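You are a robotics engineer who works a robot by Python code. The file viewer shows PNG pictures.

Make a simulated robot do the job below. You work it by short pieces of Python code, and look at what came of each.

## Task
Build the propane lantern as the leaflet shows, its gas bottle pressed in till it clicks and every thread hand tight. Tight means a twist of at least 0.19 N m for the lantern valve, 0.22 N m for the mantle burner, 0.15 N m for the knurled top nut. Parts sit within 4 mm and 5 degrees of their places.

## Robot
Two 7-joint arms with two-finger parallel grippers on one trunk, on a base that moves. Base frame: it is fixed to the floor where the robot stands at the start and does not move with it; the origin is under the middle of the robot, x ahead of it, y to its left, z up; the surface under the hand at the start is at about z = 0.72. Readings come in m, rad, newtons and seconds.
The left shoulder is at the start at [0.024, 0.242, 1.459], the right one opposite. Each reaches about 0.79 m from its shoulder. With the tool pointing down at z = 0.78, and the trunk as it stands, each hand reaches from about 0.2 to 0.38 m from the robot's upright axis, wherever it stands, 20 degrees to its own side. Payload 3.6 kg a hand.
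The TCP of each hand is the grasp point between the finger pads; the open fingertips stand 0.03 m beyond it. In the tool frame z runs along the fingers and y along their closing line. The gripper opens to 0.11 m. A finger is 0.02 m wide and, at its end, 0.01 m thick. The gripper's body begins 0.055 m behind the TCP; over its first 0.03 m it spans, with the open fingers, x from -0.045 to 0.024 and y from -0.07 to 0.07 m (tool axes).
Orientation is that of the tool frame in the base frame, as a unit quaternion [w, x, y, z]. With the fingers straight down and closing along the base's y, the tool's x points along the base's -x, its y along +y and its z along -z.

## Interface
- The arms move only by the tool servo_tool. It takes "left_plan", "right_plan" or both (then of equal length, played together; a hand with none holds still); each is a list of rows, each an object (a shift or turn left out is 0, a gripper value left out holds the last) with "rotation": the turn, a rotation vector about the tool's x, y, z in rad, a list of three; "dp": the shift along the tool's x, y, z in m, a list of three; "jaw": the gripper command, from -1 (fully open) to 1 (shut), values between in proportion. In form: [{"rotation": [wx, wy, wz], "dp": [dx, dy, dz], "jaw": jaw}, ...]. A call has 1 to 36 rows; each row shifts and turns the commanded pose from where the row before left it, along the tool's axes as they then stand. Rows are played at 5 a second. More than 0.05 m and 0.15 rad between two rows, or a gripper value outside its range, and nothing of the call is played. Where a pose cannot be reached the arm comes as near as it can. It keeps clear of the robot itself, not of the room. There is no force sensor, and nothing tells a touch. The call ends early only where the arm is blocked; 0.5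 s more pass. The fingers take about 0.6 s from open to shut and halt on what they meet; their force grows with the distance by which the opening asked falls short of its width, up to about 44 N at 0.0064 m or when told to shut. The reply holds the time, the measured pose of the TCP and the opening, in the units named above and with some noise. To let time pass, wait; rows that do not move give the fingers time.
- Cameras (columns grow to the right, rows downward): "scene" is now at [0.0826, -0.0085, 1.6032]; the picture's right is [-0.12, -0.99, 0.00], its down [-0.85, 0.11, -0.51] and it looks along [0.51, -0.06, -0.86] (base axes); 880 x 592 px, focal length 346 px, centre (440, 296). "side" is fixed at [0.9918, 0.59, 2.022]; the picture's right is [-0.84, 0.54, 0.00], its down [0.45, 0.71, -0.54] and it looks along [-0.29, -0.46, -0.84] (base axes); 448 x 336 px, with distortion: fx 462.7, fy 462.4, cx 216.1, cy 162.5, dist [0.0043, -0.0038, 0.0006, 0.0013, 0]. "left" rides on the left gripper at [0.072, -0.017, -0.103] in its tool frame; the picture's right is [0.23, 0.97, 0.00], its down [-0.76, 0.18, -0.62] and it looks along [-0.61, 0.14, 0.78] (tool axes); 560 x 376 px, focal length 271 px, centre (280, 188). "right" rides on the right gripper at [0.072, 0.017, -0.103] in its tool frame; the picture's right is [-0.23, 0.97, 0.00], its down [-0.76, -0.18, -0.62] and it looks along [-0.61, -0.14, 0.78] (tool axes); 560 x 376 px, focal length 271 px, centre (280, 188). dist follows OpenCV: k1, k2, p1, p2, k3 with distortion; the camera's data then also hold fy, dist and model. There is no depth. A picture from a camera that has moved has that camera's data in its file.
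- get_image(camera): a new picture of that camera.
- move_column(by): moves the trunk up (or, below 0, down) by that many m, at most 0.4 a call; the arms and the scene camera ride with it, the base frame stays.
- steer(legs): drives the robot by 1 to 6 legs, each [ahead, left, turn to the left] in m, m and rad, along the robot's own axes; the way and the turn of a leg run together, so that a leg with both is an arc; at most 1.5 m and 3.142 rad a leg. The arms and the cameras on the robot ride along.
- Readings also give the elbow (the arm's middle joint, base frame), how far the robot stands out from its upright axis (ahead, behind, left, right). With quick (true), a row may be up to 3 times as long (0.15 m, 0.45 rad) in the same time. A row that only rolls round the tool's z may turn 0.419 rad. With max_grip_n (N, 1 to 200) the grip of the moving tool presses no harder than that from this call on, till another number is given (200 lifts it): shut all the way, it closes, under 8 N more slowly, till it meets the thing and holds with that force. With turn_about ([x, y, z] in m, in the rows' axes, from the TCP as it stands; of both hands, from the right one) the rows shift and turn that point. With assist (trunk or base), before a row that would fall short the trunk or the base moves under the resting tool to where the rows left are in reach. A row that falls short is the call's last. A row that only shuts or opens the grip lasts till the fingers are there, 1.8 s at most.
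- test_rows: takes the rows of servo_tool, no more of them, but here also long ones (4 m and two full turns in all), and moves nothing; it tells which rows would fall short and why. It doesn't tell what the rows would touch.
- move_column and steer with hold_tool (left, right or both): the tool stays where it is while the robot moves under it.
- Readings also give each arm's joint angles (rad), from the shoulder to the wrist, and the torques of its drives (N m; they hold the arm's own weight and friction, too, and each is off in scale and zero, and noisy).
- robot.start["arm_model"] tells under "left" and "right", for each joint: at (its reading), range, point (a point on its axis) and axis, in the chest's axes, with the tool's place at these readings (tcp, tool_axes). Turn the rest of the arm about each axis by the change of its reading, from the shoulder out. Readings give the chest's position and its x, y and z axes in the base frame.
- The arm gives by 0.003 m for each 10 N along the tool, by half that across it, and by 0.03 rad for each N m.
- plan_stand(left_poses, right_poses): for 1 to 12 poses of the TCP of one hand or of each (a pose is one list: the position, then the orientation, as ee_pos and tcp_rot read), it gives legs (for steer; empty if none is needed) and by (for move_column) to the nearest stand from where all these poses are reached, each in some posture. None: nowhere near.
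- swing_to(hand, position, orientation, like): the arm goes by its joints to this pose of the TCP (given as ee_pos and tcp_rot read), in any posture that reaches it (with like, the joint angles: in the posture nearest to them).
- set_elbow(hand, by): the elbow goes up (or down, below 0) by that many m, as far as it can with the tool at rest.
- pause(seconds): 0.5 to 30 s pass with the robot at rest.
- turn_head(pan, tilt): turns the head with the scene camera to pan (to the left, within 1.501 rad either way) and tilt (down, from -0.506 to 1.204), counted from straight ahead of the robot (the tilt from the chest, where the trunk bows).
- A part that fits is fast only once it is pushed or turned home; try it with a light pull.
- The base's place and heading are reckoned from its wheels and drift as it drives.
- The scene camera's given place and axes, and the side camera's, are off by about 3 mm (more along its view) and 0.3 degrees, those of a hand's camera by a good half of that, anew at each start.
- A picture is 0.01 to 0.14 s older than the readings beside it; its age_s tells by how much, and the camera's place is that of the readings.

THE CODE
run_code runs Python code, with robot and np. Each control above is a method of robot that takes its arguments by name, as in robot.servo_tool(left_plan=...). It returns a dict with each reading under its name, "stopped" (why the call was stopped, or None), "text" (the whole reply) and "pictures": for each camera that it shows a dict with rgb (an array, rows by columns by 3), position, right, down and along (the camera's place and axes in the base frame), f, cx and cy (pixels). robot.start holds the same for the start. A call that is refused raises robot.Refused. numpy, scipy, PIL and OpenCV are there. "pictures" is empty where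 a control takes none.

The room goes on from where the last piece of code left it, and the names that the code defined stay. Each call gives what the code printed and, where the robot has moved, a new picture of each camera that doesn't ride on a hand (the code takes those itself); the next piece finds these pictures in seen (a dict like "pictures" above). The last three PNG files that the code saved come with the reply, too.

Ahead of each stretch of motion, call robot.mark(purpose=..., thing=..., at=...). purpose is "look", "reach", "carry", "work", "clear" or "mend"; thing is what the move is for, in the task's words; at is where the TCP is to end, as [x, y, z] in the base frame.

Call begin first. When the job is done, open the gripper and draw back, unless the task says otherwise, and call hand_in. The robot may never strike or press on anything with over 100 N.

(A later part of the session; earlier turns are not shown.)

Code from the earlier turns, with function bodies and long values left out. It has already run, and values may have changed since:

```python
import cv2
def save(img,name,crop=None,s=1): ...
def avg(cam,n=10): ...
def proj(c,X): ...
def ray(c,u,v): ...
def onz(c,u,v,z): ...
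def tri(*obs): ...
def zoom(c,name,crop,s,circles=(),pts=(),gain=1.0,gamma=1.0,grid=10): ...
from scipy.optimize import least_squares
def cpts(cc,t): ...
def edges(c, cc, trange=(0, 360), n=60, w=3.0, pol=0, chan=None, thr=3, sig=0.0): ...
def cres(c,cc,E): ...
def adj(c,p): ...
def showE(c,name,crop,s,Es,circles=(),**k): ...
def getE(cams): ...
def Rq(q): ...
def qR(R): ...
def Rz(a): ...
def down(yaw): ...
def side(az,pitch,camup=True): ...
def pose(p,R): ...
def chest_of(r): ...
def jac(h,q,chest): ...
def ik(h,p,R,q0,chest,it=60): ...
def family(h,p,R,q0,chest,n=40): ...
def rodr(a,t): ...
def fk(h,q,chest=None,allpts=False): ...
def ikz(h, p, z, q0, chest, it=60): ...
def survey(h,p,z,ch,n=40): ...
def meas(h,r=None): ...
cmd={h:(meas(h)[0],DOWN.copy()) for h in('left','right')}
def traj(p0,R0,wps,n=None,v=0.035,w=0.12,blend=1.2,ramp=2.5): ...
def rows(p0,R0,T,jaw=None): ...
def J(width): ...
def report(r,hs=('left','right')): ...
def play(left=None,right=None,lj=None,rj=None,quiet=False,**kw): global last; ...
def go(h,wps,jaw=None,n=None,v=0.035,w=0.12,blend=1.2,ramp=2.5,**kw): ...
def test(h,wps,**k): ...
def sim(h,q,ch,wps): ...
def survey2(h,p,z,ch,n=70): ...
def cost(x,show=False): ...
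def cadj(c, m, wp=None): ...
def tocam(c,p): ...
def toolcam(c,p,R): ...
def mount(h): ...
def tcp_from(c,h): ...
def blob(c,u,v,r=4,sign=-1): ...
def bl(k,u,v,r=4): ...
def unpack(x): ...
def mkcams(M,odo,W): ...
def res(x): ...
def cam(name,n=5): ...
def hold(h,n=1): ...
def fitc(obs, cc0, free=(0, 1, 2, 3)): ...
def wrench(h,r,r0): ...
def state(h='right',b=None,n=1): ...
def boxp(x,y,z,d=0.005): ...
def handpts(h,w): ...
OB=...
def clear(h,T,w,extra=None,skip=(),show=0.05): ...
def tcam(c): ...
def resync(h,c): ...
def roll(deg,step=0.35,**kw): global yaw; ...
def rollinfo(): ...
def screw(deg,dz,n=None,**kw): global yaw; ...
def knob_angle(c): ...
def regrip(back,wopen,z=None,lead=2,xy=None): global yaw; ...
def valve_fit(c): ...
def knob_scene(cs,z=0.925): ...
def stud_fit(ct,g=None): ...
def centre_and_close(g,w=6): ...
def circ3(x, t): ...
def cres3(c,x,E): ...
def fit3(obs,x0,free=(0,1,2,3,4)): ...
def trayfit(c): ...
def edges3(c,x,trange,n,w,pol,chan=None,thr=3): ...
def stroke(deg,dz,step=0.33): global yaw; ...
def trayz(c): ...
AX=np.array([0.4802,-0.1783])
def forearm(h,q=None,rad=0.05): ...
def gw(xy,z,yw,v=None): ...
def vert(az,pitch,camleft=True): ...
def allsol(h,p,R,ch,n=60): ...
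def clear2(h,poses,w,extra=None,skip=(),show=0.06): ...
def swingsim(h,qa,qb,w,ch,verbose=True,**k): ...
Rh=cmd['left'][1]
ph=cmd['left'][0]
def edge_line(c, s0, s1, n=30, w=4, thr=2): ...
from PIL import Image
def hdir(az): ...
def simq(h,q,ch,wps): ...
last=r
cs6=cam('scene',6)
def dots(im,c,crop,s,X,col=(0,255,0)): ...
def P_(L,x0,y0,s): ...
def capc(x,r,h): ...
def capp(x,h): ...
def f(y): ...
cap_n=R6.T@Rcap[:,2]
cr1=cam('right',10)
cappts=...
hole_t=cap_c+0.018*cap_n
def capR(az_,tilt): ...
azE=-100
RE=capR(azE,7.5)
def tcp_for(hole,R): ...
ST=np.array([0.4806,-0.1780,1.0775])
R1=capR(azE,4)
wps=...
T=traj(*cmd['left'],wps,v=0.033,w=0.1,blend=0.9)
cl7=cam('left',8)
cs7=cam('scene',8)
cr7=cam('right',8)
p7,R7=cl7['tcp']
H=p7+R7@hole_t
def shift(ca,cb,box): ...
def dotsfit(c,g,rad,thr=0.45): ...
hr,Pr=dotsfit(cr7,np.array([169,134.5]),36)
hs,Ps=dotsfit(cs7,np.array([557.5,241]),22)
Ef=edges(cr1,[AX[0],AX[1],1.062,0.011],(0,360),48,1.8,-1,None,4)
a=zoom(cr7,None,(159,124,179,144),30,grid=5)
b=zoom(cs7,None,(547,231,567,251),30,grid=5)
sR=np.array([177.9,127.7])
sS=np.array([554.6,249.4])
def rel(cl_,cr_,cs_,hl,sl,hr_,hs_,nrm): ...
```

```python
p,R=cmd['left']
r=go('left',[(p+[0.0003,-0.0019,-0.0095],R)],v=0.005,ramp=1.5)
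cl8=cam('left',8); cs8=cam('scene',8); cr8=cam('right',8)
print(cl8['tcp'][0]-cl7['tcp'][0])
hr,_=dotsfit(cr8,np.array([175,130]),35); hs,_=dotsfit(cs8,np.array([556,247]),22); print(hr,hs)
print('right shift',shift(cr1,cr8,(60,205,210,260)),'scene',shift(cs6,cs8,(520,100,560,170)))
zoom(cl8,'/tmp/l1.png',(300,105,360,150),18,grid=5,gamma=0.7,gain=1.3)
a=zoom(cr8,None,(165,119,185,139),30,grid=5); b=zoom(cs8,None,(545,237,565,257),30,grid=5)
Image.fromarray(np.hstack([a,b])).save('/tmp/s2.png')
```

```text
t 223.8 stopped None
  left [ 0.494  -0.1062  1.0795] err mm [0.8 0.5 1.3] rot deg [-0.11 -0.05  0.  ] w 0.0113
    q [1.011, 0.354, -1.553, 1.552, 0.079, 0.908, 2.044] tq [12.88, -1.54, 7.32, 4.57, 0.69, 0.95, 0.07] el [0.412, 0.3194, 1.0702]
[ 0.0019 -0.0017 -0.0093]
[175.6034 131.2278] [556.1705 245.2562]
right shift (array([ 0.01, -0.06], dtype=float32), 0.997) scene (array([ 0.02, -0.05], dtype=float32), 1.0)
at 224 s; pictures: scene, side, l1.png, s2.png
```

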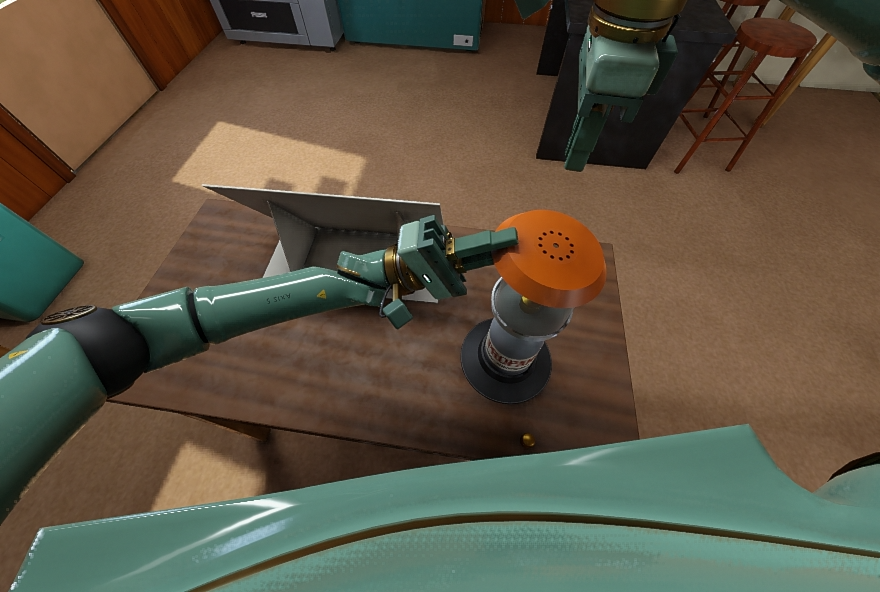

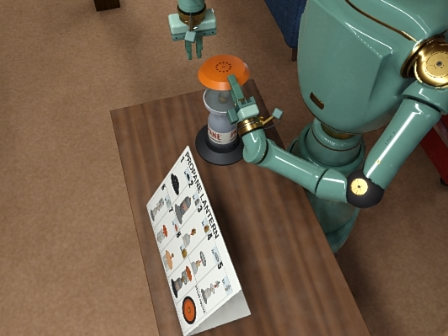

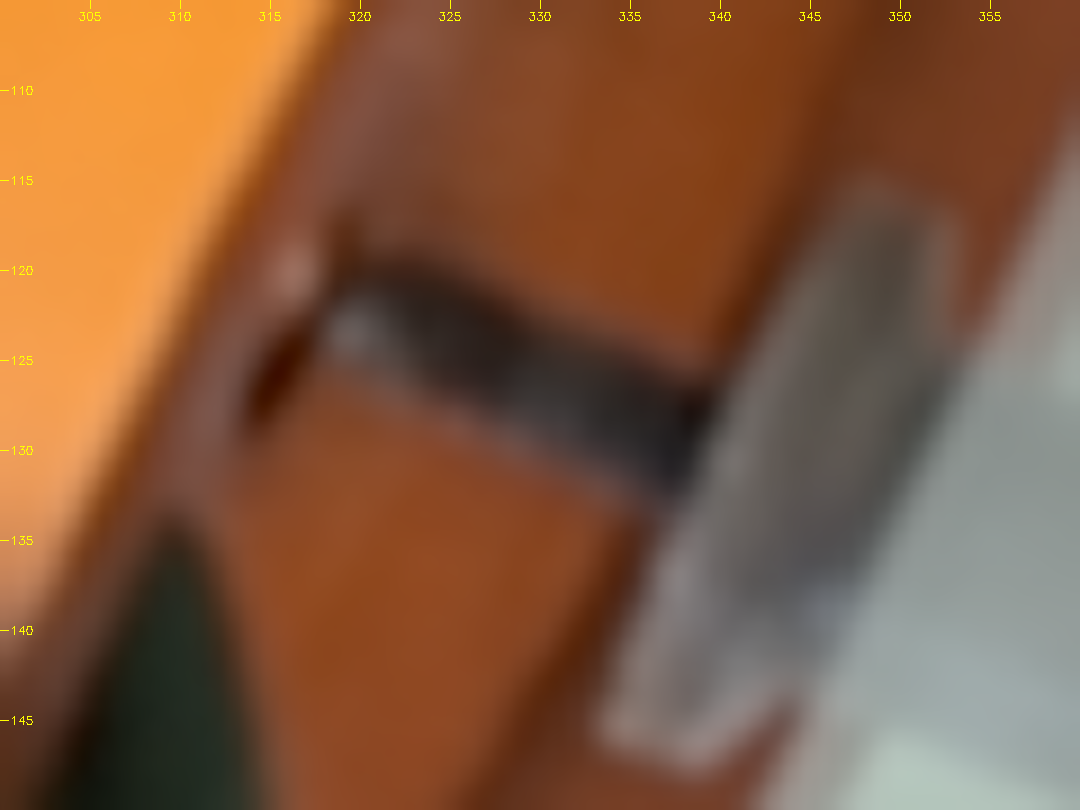

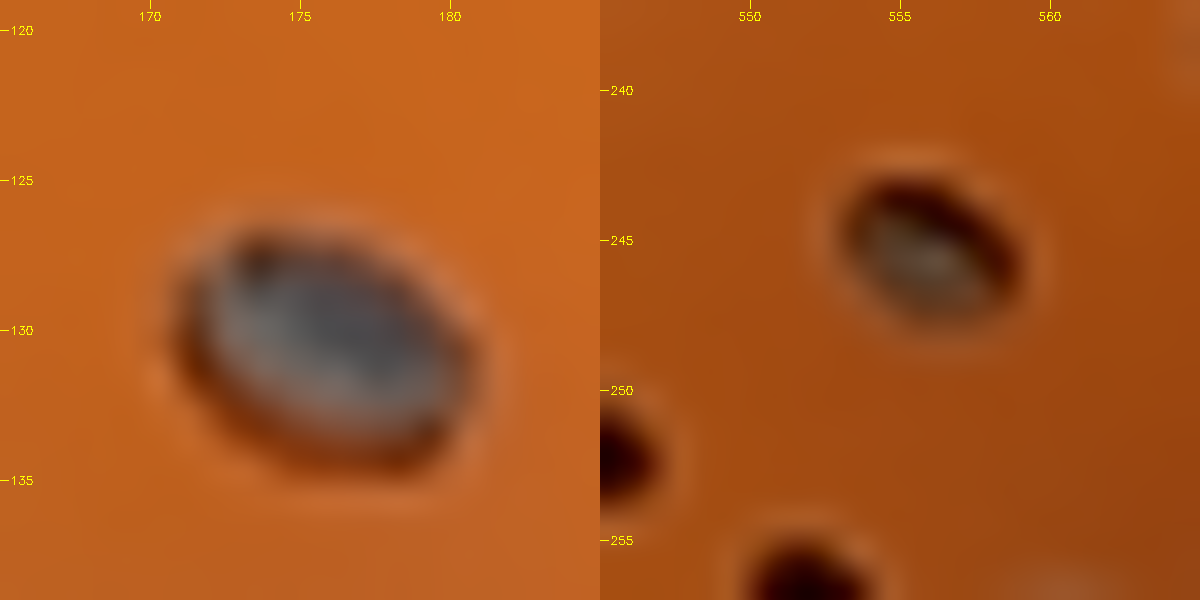

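```python
print(rel(cl8,cr8,cs8,(316.4,122.9),np.array([319.0,122.0]),np.array([175.65,131.0]),np.array([556.1,245.3]),R7@cap_n))
for nm,c in(('l',cl8),('r',cr8),('s',cs8)):
    print(nm,[np.round(proj(c,ST+0.001*e)[0]-proj(c,ST)[0],2) for e in np.eye(3)])
```

```text
(array([0.78, 0.26, 2.06]), array([-0.68, -0.93,  1.07, -0.67, -0.36,  0.96]))
l [array([-0.55,  1.38]), array([-0.32,  0.23]), array([-1.34, -0.57])]
r [array([ 0.92, -0.66]), array([-0.98, -1.  ]), array([-0.38,  0.58])]
s [array([-0.25, -0.65]), array([-0.81,  0.09]), array([ 0.24, -0.52])]
at 224 s; pictures: none, as the robot has not moved
```

```python
p,R=cmd['left']
r=go('left',[(p+[-0.0010,-0.0006,-0.001],R)],n=2)
def look(gr,gs):
    a_=cam('left',8); b_=cam('scene',8); c_=cam('right',8)
    hr,_=dotsfit(c_,np.array(gr),35); hs,_=dotsfit(b_,np.array(gs),22); print(hr,hs,'tcp',a_['tcp'][0])
    print('right shift',shift(cr1,c_,(60,205,210,260)),'scene',shift(cs6,b_,(520,100,560,170)))
    if hr is not None and hs is not None:
        f=lambda x:np.concatenate([(proj(c_,ST+x)[0]-proj(c_,ST)[0])-(hr-sR),(proj(b_,ST+x)[0]-proj(b_,ST)[0])-(hs-sS)])
        s=least_squares(f,np.zeros(3),x_scale=0.001); print('hole top rel',np.round(s.x*1e3,2),np.round(s.fun,2))
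    zoom(a_,'/tmp/l1.png',(300,105,360,150),18,grid=5,gamma=0.7,gain=1.3)
    Image.fromarray(np.hstack([zoom(c_,None,(165,119,185,139),30,grid=5),zoom(b_,None,(545,237,565,257),30,grid=5)])).save('/tmp/s2.png')
    return a_,b_,c_
cl9,cs9,cr9=look([175.5,131.5],[556.5,246.5])
```

```text
t 224.4 stopped None
  left [ 0.4918 -0.1087  1.0765] err mm [-0.4 -1.4 -0.7] rot deg [-0.11 -0.05  0.  ] w 0.0113
    q [1.007, 0.351, -1.553, 1.548, 0.077, 0.909, 2.04] tq [12.74, -0.89, 7.24, 4.77, 0.7, 0.94, 0.04] el [0.4135, 0.3218, 1.0748]
[176.3133 131.8716] [556.8206 246.6773] tcp [ 0.4927 -0.1092  1.0764]
right shift (array([ 0.04, -0.1 ], dtype=float32), 0.996) scene (array([-0.02, -0.06], dtype=float32), 1.0)
hole top rel [-0.32 -0.85  5.38] [ 0.03  0.09 -0.14  0.01]
at 224 s; pictures: scene, side, l1.png, s2.png
```

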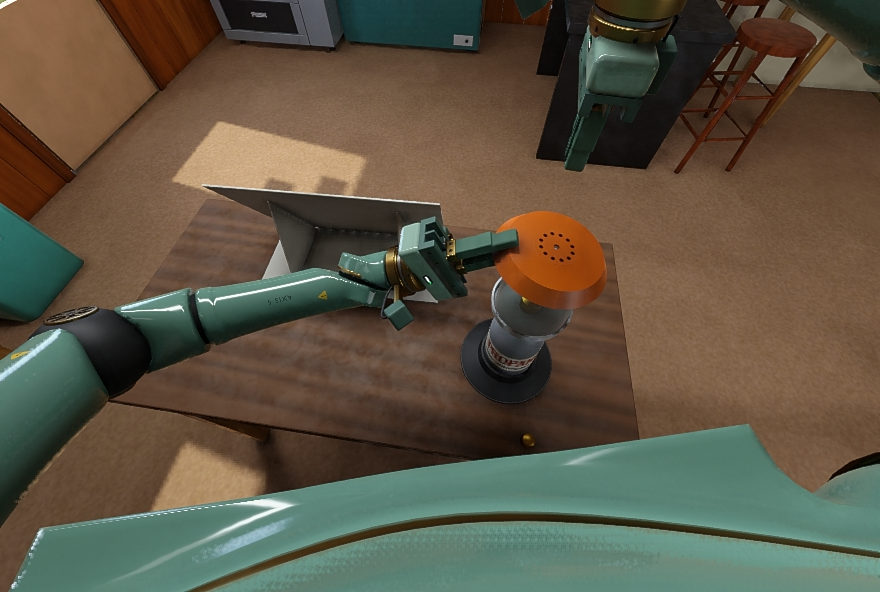

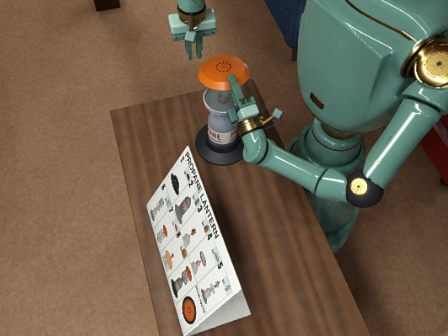

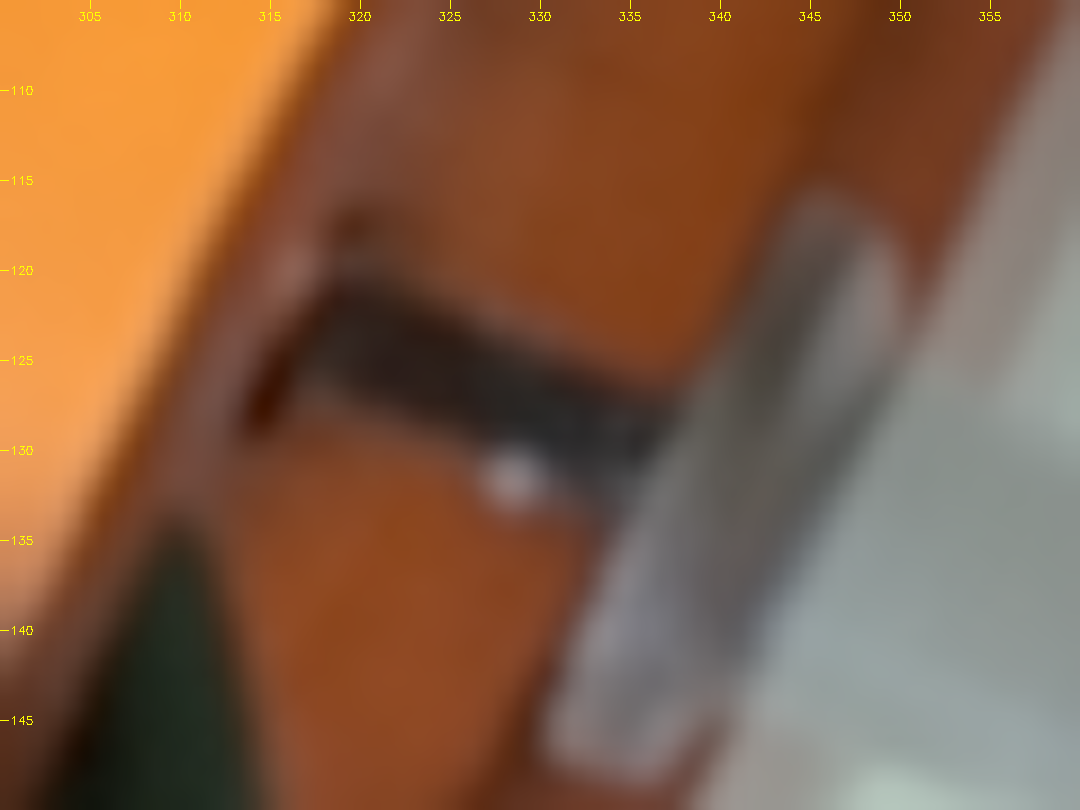

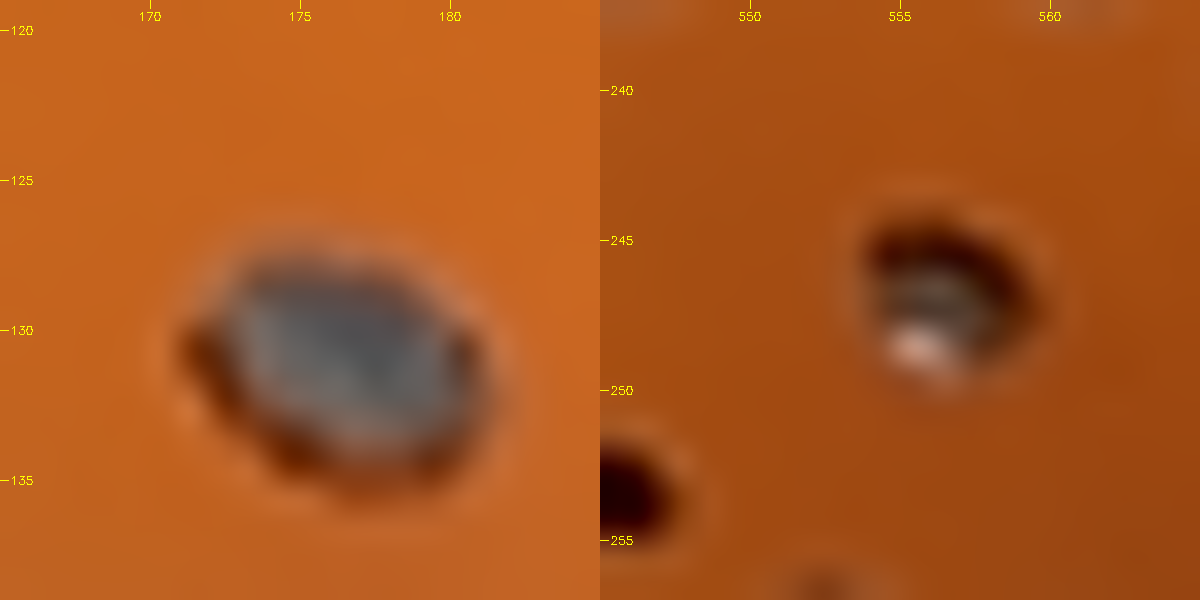

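```python
for c in(cs7,cs8,cs9): print('tray',shift(cs6,c,(490,312,575,345)),'label',shift(cs6,c,(480,345,545,380)))
for c in(cr7,cr8,cr9): print('foot',shift(cr1,c,(268,0,300,60)))
a=[zoom(c,None,(200,0,300,100),5,grid=20) for c in(cr1,cr8,cr9)]; Image.fromarray(np.hstack(a)).save('/tmp/r2.png')
a=[zoom(c,None,(280,90,400,230),5,grid=20,gamma=0.7) for c in(cl8,cl9)]; Image.fromarray(np.hstack(a)).save('/tmp/l1.png')
print(shift(cl7,cl8,(380,130,470,220)),shift(cl8,cl9,(380,130,470,220)),shift(cl8,cl9,(440,0,560,50)))
```

```text
tray (array([0.11, 0.53], dtype=float32), 0.727) label (array([-0.11,  0.11], dtype=float32), 0.996)
tray (array([0.1 , 0.63], dtype=float32), 0.662) label (array([-0.08,  0.1 ], dtype=float32), 0.997)
tray (array([0.08, 0.8 ], dtype=float32), 0.681) label (array([-0.08,  0.1 ], dtype=float32), 0.997)
foot (array([-0.08, -0.01], dtype=float32), 0.998)
foot (array([-0.12, -0.05], dtype=float32), 0.997)
foot (array([-0.1 , -0.05], dtype=float32), 0.998)
(array([-13.5,  -7.2], dtype=float32), 0.923) (array([-2.82,  1.08], dtype=float32), 0.97) (array([-0.11,  0.11], dtype=float32), 0.983)
at 224 s; pictures: r2.png, l1.png
```

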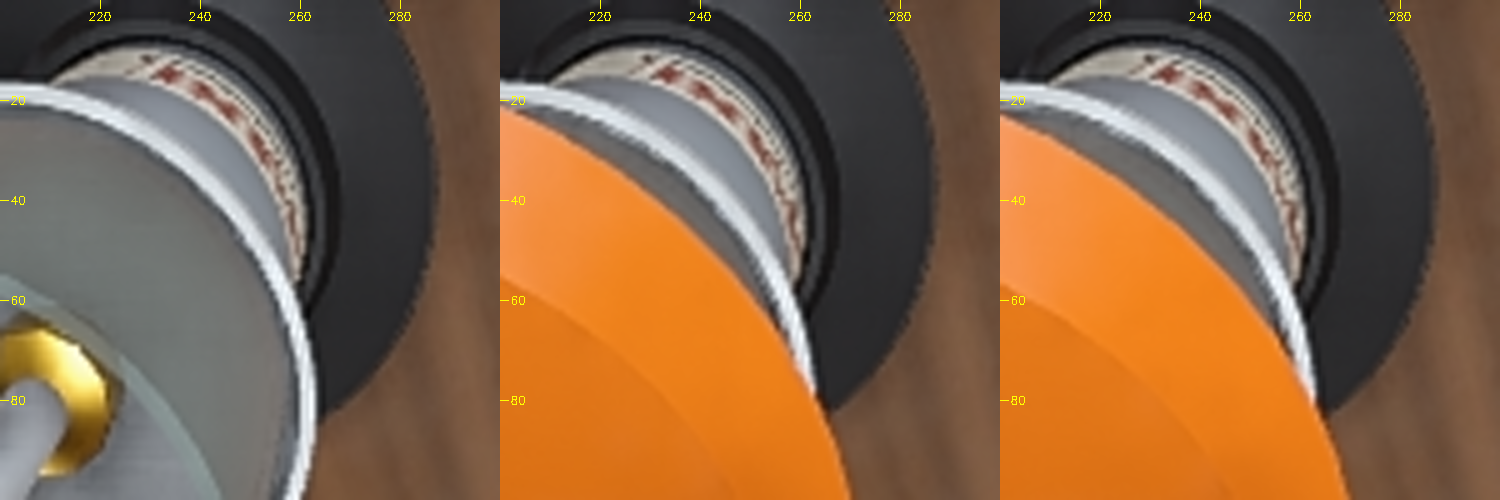

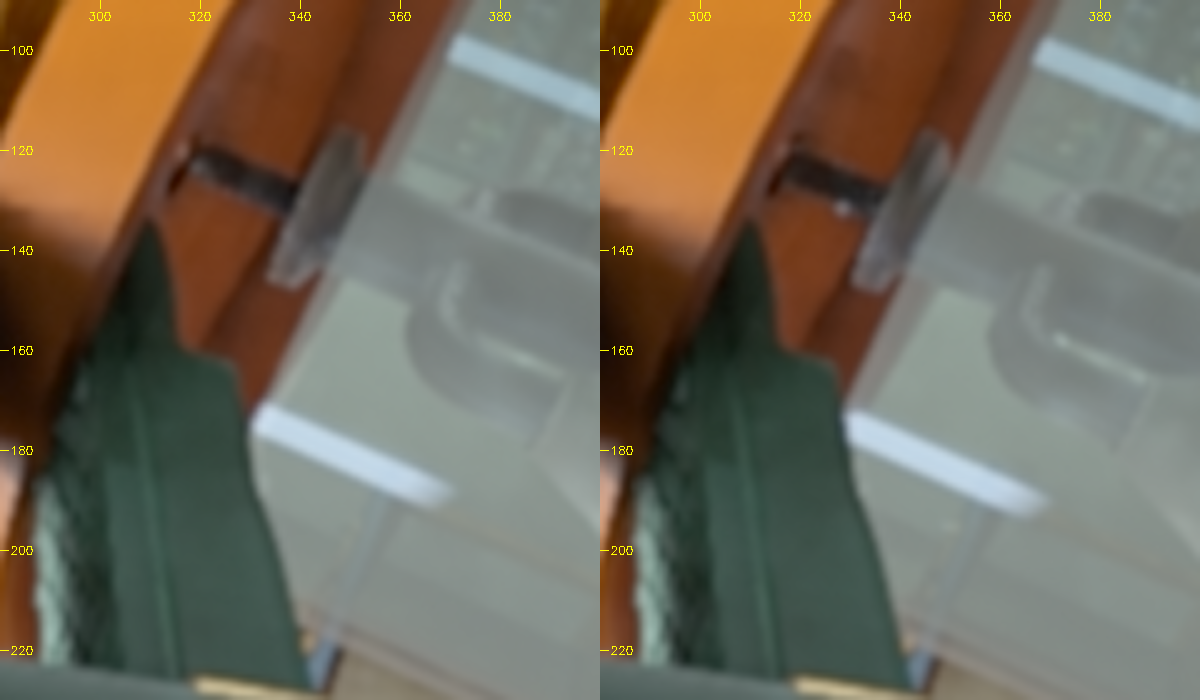

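```python
p,R=cmd['left']; base=last
r=go('left',[(p+[0.0001,0.0004,-0.0058],R)],n=5,ramp=1.5)
print(np.round(wrench('left',last,base),2))
cl10,cs10,cr10=look([178,128.5],[555,249.5])
print(shift(cl9,cl10,(380,130,470,220)))
zoom(cl10,'/tmp/l2.png',(250,40,420,230),5,grid=20,gamma=0.7)
```

```text
t 225.8 stopped None
  left [ 0.4924 -0.1076  1.0712] err mm [ 0.1 -0.7 -0.2] rot deg [-0.1   0.01 -0.09] w 0.0113
    q [1.0, 0.346, -1.559, 1.531, 0.068, 0.927, 2.032] tq [12.52, -1.66, 6.97, 4.3, 0.65, 1.03, 0.02] el [0.411, 0.3165, 1.0709]
[-0.99  1.85  1.54  0.41  0.06  0.25]
[178.2988 127.9706] [555.1108 249.8749] tcp [ 0.4933 -0.1078  1.0714]
right shift (array([ 0.03, -0.11], dtype=float32), 0.997) scene (array([ 0.03, -0.07], dtype=float32), 1.0)
hole top rel [-0.32 -0.51 -0.61] [ 0.03  0.1  -0.16  0.01]
(array([-8.42, -3.4 ], dtype=float32), 0.864)
at 226 s; pictures: scene, side, l1.png, s2.png, l2.png
```

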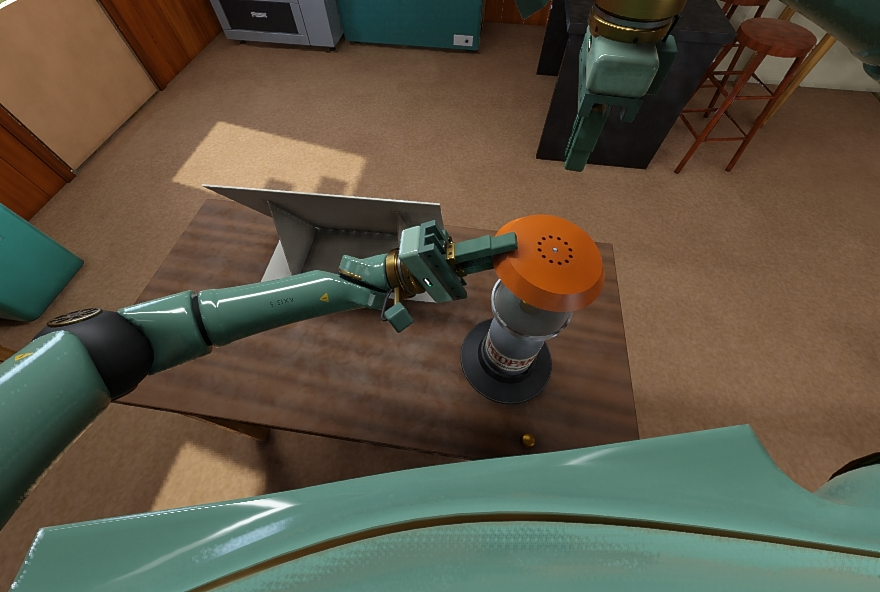

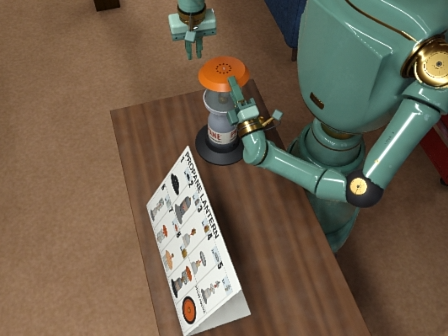

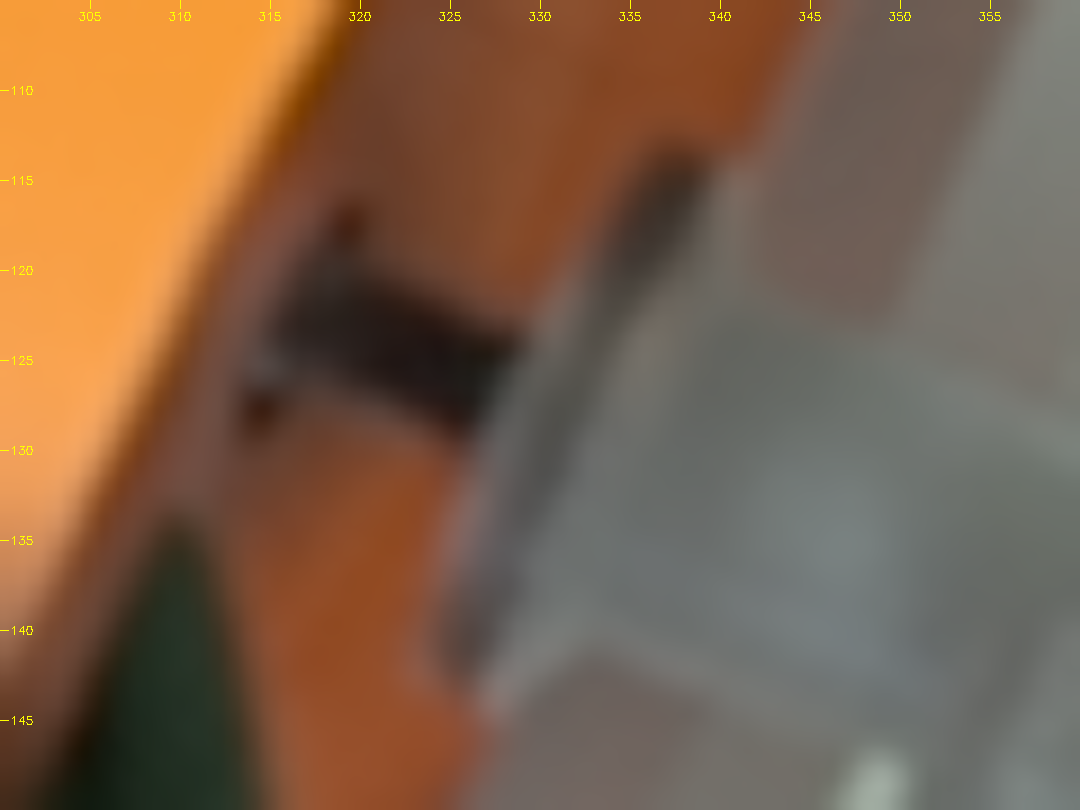

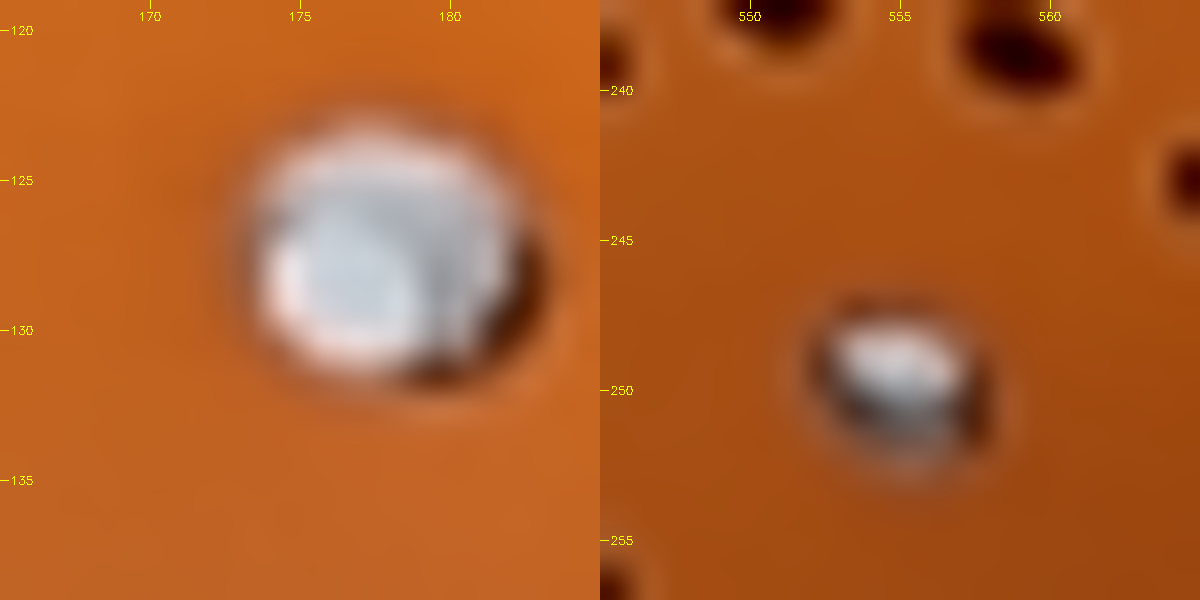

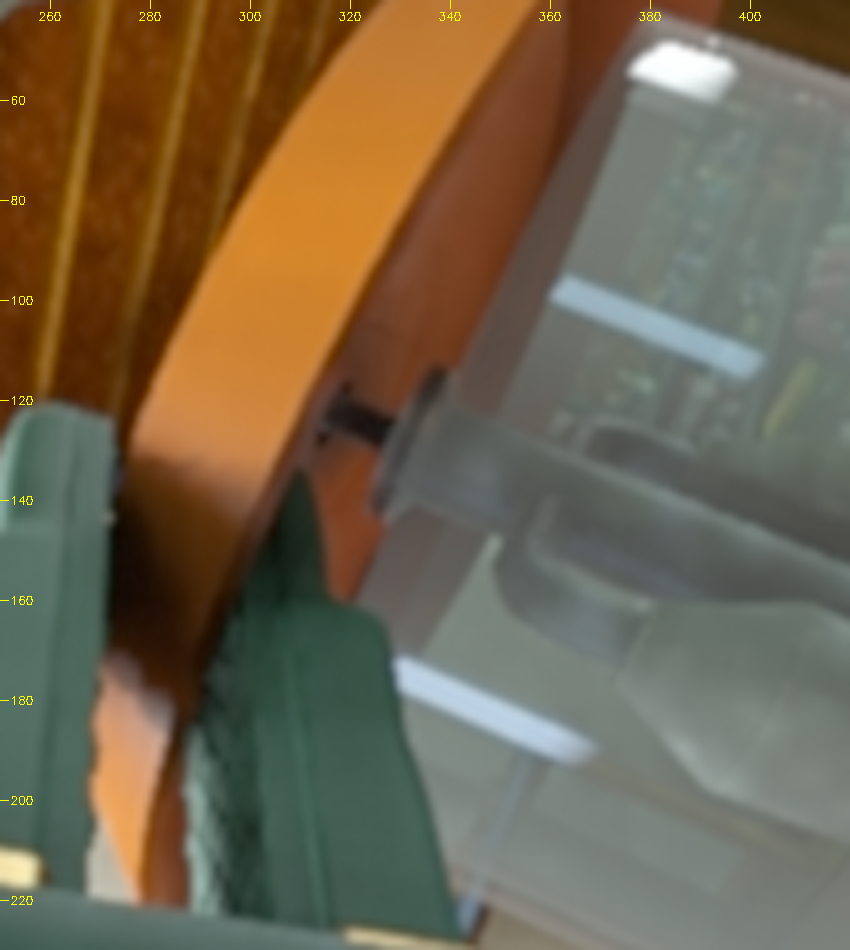

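```python
p,R=cmd['left']; dE=hdir(azE)
pA=p-0.002*R[:,1]; pB=pA-0.022*R[:,2]; pC=pB+[0,0,-0.029]-0.002*dE
for nm,pp in(('A',pA),('B',pB),('C',pC)):
    for lab,loc in(('tiptop',[0,0.009,0.03]),('tipbot',[0,0.019,0.03]),('step',[0,0.024,0.01]),('upper',[0,-0.009,0.03])):
        X=pp+R@np.array(loc); print(nm,lab,round(np.hypot(*(X[:2]-ST[:2])),4),round(X[2],4),end=' | ')
    print()
T=traj(p,R,[(pA,R)],n=2)+[(pA,R)]+traj(pA,R,[(pB,R),(pC,R)],v=0.006,blend=0.5,ramp=1.5)
print(len(T))
r=play(left=T,lj={0:J(0.018)})
cl11,cs11,cr11=look([181,122.5],[553,254])
zoom(cl11,'/tmp/l1.png',(0,0,560,376),2,grid=50,gamma=0.7)
zoom(cr11,'/tmp/s2.png',(60,20,320,240),4,grid=20)
```

```text
A tiptop 0.0418 1.0772 | A tipbot 0.0377 1.068 | A step 0.054 1.0554 | A upper 0.0491 1.0936 | 
B tiptop 0.0619 1.0683 | B tipbot 0.0578 1.0591 | B step 0.0741 1.0464 | B upper 0.0692 1.0847 | 
C tiptop 0.0639 1.0393 | C tipbot 0.0598 1.0301 | C step 0.0761 1.0174 | C upper 0.0712 1.0557 | 
14
t 229.0 stopped None
  left [ 0.4959 -0.0842  1.035 ] err mm [-0.2  0.1 -0.3] rot deg [ 0.    0.1  -0.02] w 0.0183
    q [0.962, 0.365, -1.585, 1.44, 0.0, 1.066, 1.979] tq [12.05, -1.22, 6.29, 3.82, 0.52, 0.87, 0.02] el [0.3998, 0.3264, 1.0612]
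[180.1797 121.0889] [551.5895 255.2003] tcp [ 0.4967 -0.0853  1.0339]
right shift (array([-0.02, -0.04], dtype=float32), 0.997) scene (array([-0.02, -0.04], dtype=float32), 1.0)
hole top rel [ -0.58   1.09 -10.43] [ 0.03  0.1  -0.16  0.01]
at 229 s; pictures: scene, side, l1.png, s2.png
```

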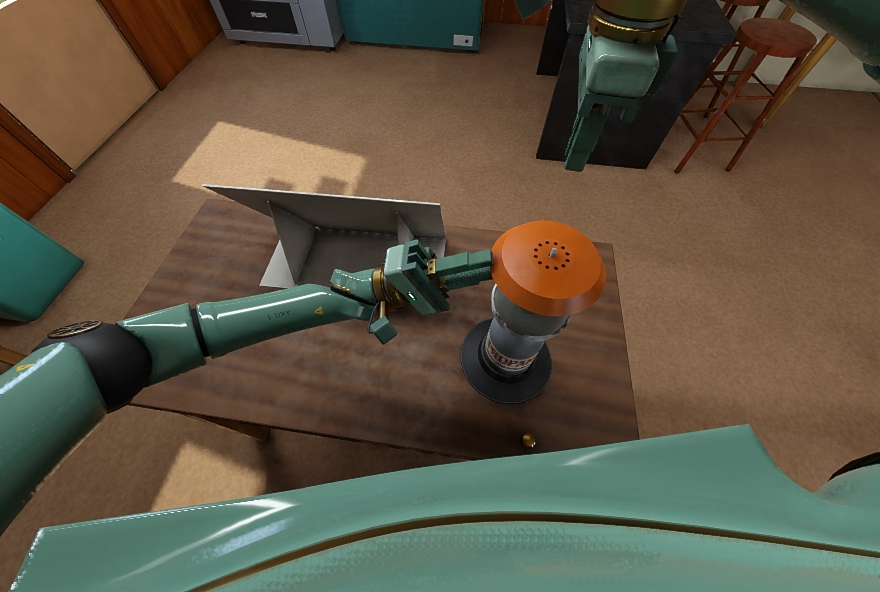

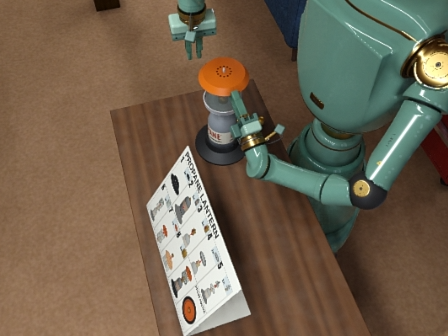

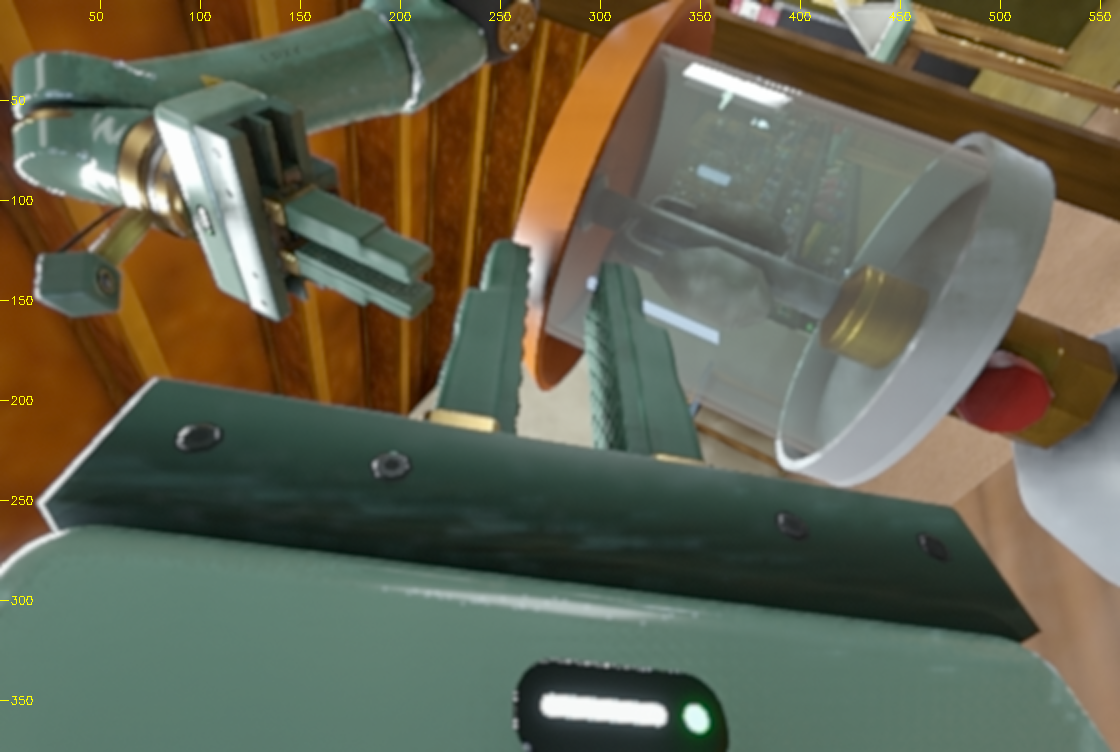

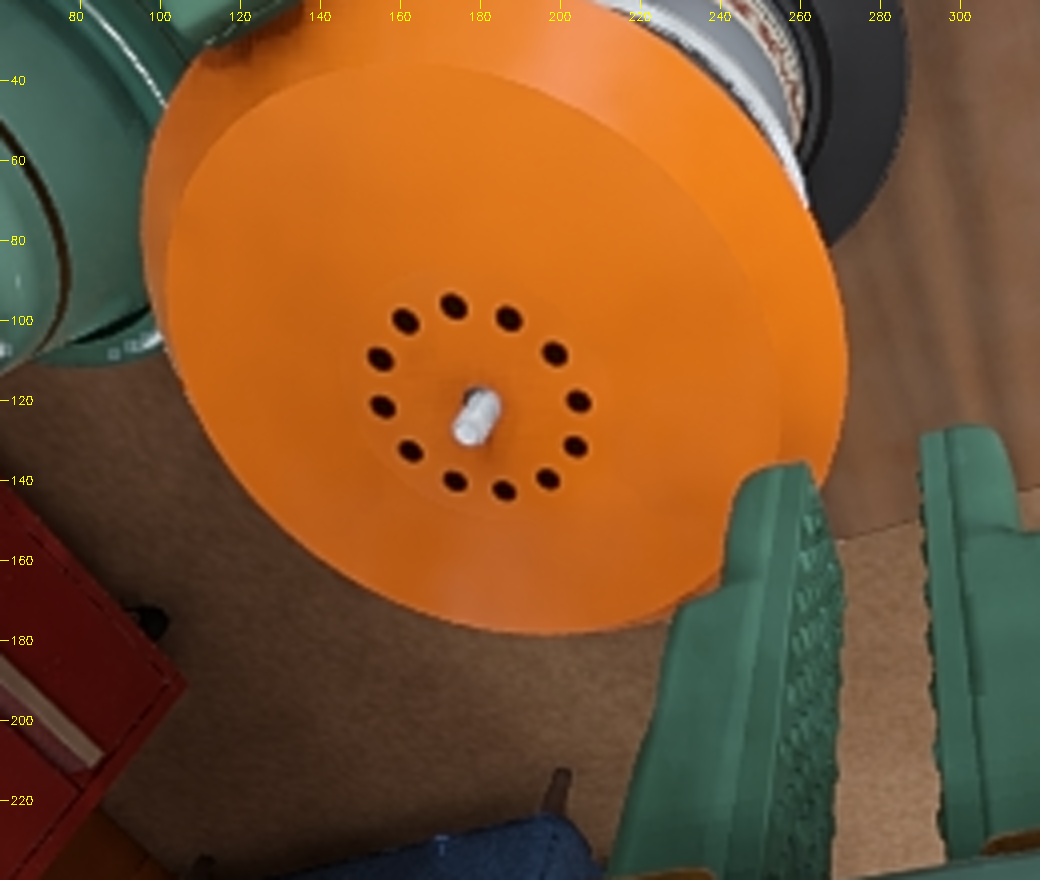

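```python
x0=np.array([0.480,-0.177,1.064,0,0,0.0603])
Er=edges3(cr11,x0,(0,360),90,4,0,None,1.0); Es=edges3(cs11,x0,(0,360),90,3,0,None,1.5)
xf=fit3([(cr11,Er),(cs11,Es)],x0); print(xf,np.degrees(xf[0][3:5]))
print(fit3([(cr11,Er)],x0),fit3([(cs11,Es)],x0))
G=[(ST[0],ST[1],1.0555,0.0538),(ST[0],ST[1],0.954,0.061),(ST[0],ST[1],0.954,0.0538),(ST[0],ST[1],1.045,0.0728),(ST[0],ST[1],1.063,0.011)]
zoom(cl11,'/tmp/l1.png',(250,0,560,260),4,G,grid=20,gamma=0.8)
zoom(cs11,'/tmp/s2.png',(510,422,546,458),20,[(0.3172,-0.1794,0.7195,0.011),(0.3172,-0.1794,0.735,0.011)],grid=5)
```

```text
(array([ 0.4798, -0.1779,  1.0644,  0.0195, -0.0132,  0.0603]), 0.54, 172) [ 1.1199 -0.7563]
(array([ 0.4792, -0.1783,  1.0631,  0.0051, -0.008 ,  0.0603]), 0.15, 84) (array([ 0.4816, -0.1772,  1.0633,  0.0014,  0.0034,  0.0603]), 0.08, 88)
at 229 s; pictures: l1.png, s2.png
```

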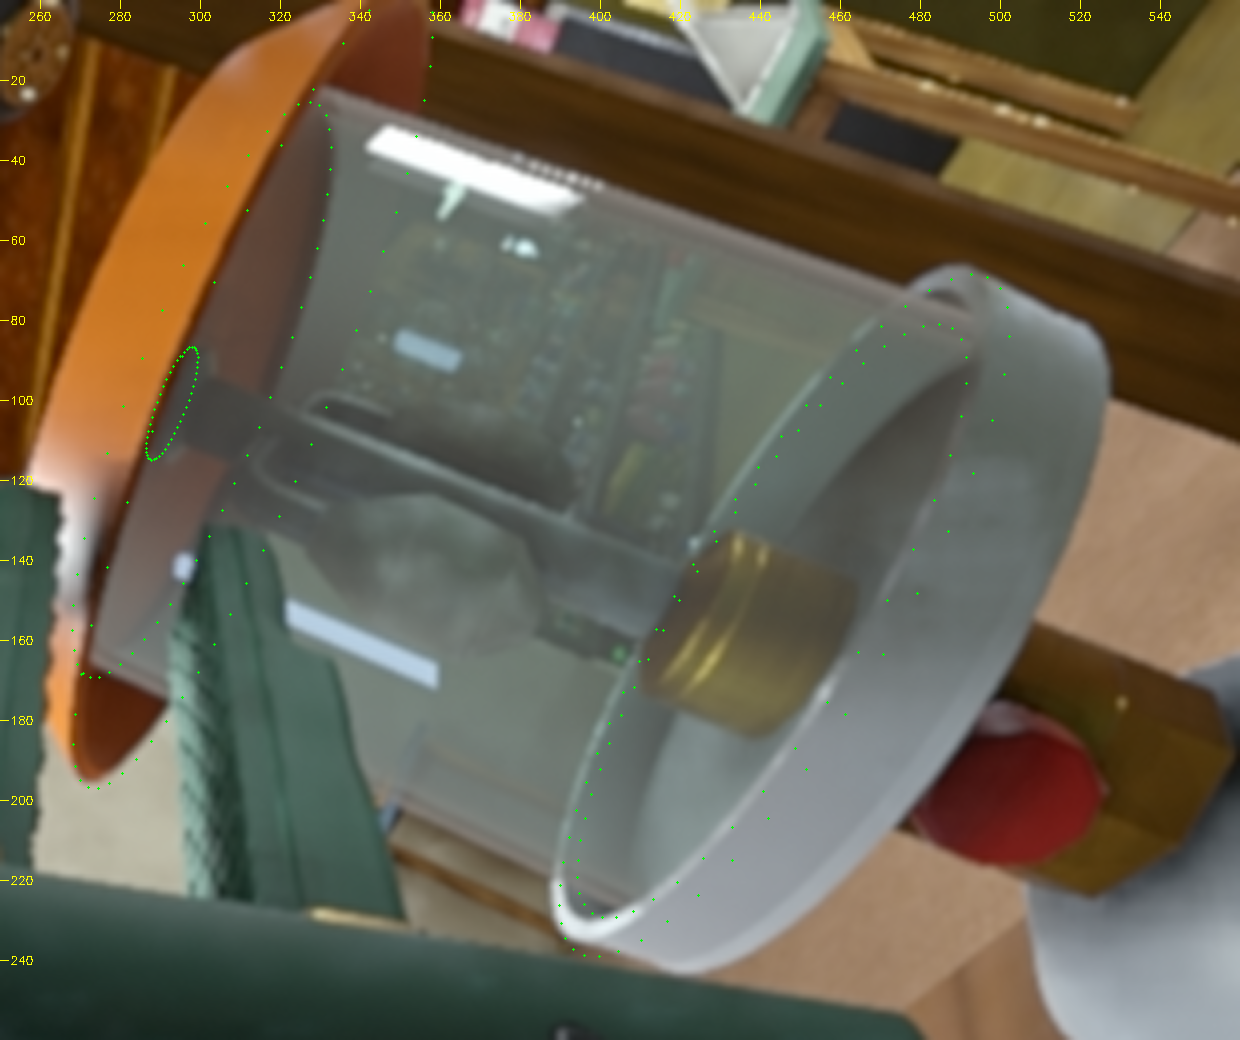

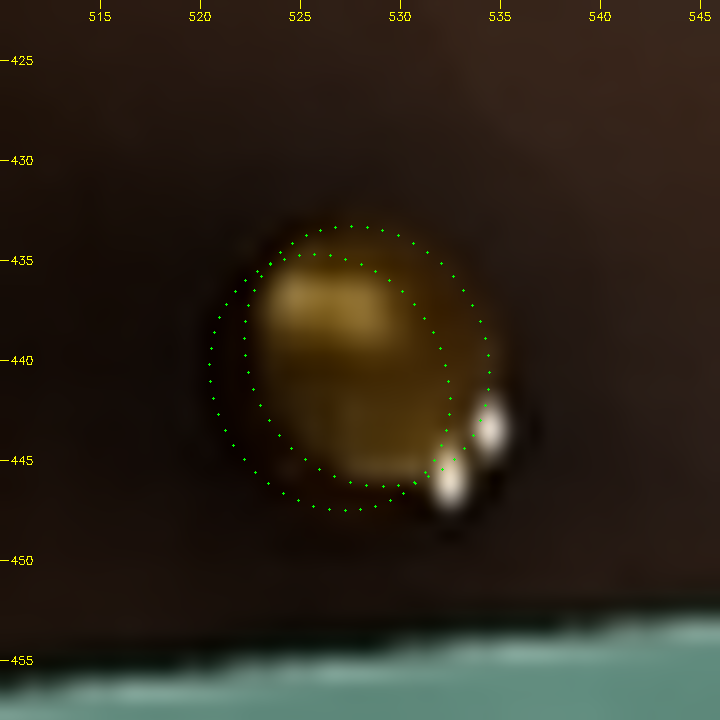

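```python
OB['cap']=[(ST[0],ST[1],1.044,1.054,0.073),(ST[0],ST[1],1.044,1.067,0.066),(ST[0],ST[1],1.06,1.079,0.003)]; OB.pop('righthand',None)
ch=chest_of(last); ql=np.array(last['left_joint angles']); qr=np.array(last['right_joint angles'])
print(ph,np.round(Rh,3))
azH=-96; RH=side(azH,6,False); pH=np.r_[AX[:2]+[-0.0003,0.0003],0.826]-0.005*RH[:,2]
p,R=cmd['left']
wl=[(p-0.035*dE+[0,0,-0.012],R,0.015),(np.r_[pH[:2]-0.125*hdir(azH)[:2],0.86],side(azH,3,False)),(pH-0.085*RH[:,2],RH,0.02)]
NUT=np.array([0.3172,-0.1794])
wr=[([0.53,-0.30,1.165],down(245)),([0.40,-0.345,1.04],down(262)),([0.33,-0.27,0.88],down(285)),(np.r_[NUT,0.815],down(290),0.025)]
n=22
TL=traj(p,R,wl,n=n,blend=0.8); TR=traj(*cmd['right'],wr,n=n,blend=1.2)
ws=[0.018]*4+list(np.linspace(0.018,0.11,4))+[0.11]*(n-8)
clear('left',TL,ws); clear2('right',TR,0.05)
for h,T,q in(('left',TL,ql),('right',TR,qr)):
    Q=[]
    for p1,Rr in T:
        q,e=ik(h,p1,Rr,q,ch,30); Q.append(np.r_[p1,q,e,fk(h,q,ch,True)[2][3]]); fa=forearm(h,q)
        if fa and min(fa.values())<0.04: print(h,len(Q),fa)
    print(np.round(np.array(Q)[1::2],2))
    if h=='left': print('hold',ik(h,pH,RH,q,ch,50))
    else: print('nut',ik(h,np.r_[NUT,0.7525],down(290),q,ch,50))
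print(robot.test_rows(left_plan=rows(*cmd['left'],TL+[(pH,RH)]),right_plan=rows(*cmd['right'],TR+[(np.r_[NUT,0.7525],down(290))]))['text'][:600])
print(max(np.linalg.norm(x['rotation']) for x in rows(*cmd['left'],TL)),max(np.linalg.norm(x['dp']) for x in rows(*cmd['right'],TR)))
```

```text
[ 0.4774 -0.1724  0.8258] [[-0.005  0.999  0.035]
 [ 0.139  0.035 -0.99 ]
 [-0.99   0.    -0.139]]
left 22 rows; clearance {'burner': (0.0239, 0), 'glass': (0.0065, 0), 'cap': (0.0011, 0), 'tray': (0.0228, 7), 'valve': (0.0382, 7), 'table': (0.0276, 21), 'bottle': (0.031, 21)}
right 22 poses; clearance {'cap': (0.0135, 11), 'glass': (0.0285, 11), 'tray': (0.027, 19), 'bottle': (0.0351, 21), 'nut': (0.0488, 21), 'trunk': (0.0551, 21), 'valve': (0.0593, 21)}
[[ 0.5  -0.07  1.03  0.97  0.4  -1.58  1.46 -0.01  1.08  1.98  0.    0.4   0.33  1.06]
 [ 0.5  -0.05  1.02  0.96  0.43 -1.59  1.43 -0.06  1.15  1.93  0.    0.4   0.35  1.06]
 [ 0.5  -0.05  1.    0.95  0.42 -1.58  1.37 -0.16  1.19  1.78  0.    0.4   0.34  1.06]
 [ 0.5  -0.05  0.98  0.93  0.41 -1.57  1.32 -0.26  1.19  1.61  0.    0.39  0.34  1.06]
 [ 0.5  -0.05  0.95  0.91  0.4  -1.55  1.28 -0.35  1.17  1.44  0.    0.39  0.34  1.05]
 [ 0.5  -0.05  0.93  0.88  0.39 -1.53  1.26 -0.42  1.13  1.27  0.    0.38  0.33  1.05]
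 [ 0.5  -0.05  0.91  0.84  0.39 -1.51  1.24 -0.48  1.08  1.1   0.    0.38  0.33  1.04]
 [ 0.49 -0.05  0.89  0.8   0.39 -1.48  1.23 -0.54  1.01  0.92  0.    0.37  0.33  1.03]
 [ 0.49 -0.05  0.86  0.75  0.38 -1.44  1.21 -0.58  0.94  0.76  0.    0.36  0.33  1.02]
 [ 0.49 -0.08  0.84  0.73  0.3  -1.45  1.14 -0.61  0.89  0.71  0.    0.36  0.31  1.01]
 [ 0.49 -0.09  0.84  0.73  0.26 -1.46  1.09 -0.61  0.88  0.72  0.    0.36  0.29  1.01]]
hold (array([ 0.7196, -0.0082, -1.4581,  0.8374, -0.6146,  0.8604,  0.6863]), np.float64(9.80453092841348e-07))
[[ 0.55 -0.23  1.17  1.69  0.86 -1.27  1.93  2.6  -2.38 -2.35  0.    0.4  -0.46  1.27]
 [ 0.53 -0.28  1.16  1.63  1.04 -1.22  2.02  2.59 -2.38 -2.43  0.    0.35 -0.5   1.26]
 [ 0.49 -0.31  1.13  1.48  1.21 -1.14  2.17  2.5  -2.29 -2.57  0.    0.31 -0.52  1.24]
 [ 0.45 -0.33  1.08  1.27  1.38 -1.08  2.34  2.31 -2.1  -2.81  0.    0.26 -0.54  1.24]
 [ 0.41 -0.33  1.04  1.06  1.51 -1.08  2.47  2.05 -1.86 -2.98  0.01  0.22 -0.55  1.24]
 [ 0.38 -0.32  0.99  0.85  1.5  -1.11  2.49  1.76 -1.7  -2.98  0.04  0.21 -0.55  1.23]
 [ 0.35 -0.29  0.93  0.75  1.4  -1.28  2.49  1.46 -1.63 -2.98  0.05  0.23 -0.54  1.2 ]
 [ 0.33 -0.27  0.89  1.02  1.25 -1.79  2.49  1.21 -1.53 -2.98  0.03  0.27 -0.53  1.18]
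 [ 0.32 -0.23  0.85  1.11  1.05 -2.01  2.44  1.09 -1.5  -2.97  0.    0.32 -0.5   1.15]
 [ 0.32 -0.19  0.83  1.04  0.87 -2.01  2.35  1.05 -1.54 -2.88  0.    0.34 -0.46  1.12]
 [ 0.32 -0.18  0.82  1.01  0.81 -2.01  2.31  1.04 -1.55 -2.85  0.    0.35 -0.45  1.1 ]]
nut (array([ 0.9083,  0.7448, -2.0256,  2.0934,  0.9056, -1.3865, -2.9414]), np.float64(2.2627197312125286e-07))
right hand would fall short: row 12, 13, 14, 15, 16, 17, 18, 19, 20, 21, 22, 23 (row 12: joint 4, 7 at its end (1 is at the shoulder); short by 0.021 m and 0.052 rad; another posture of the arm reaches the last pose; with assist the robot looks for a place from which the rows are in reach)
0.1141131043277135 0.031875212081067895
at 229 s; pictures: scene, side
```

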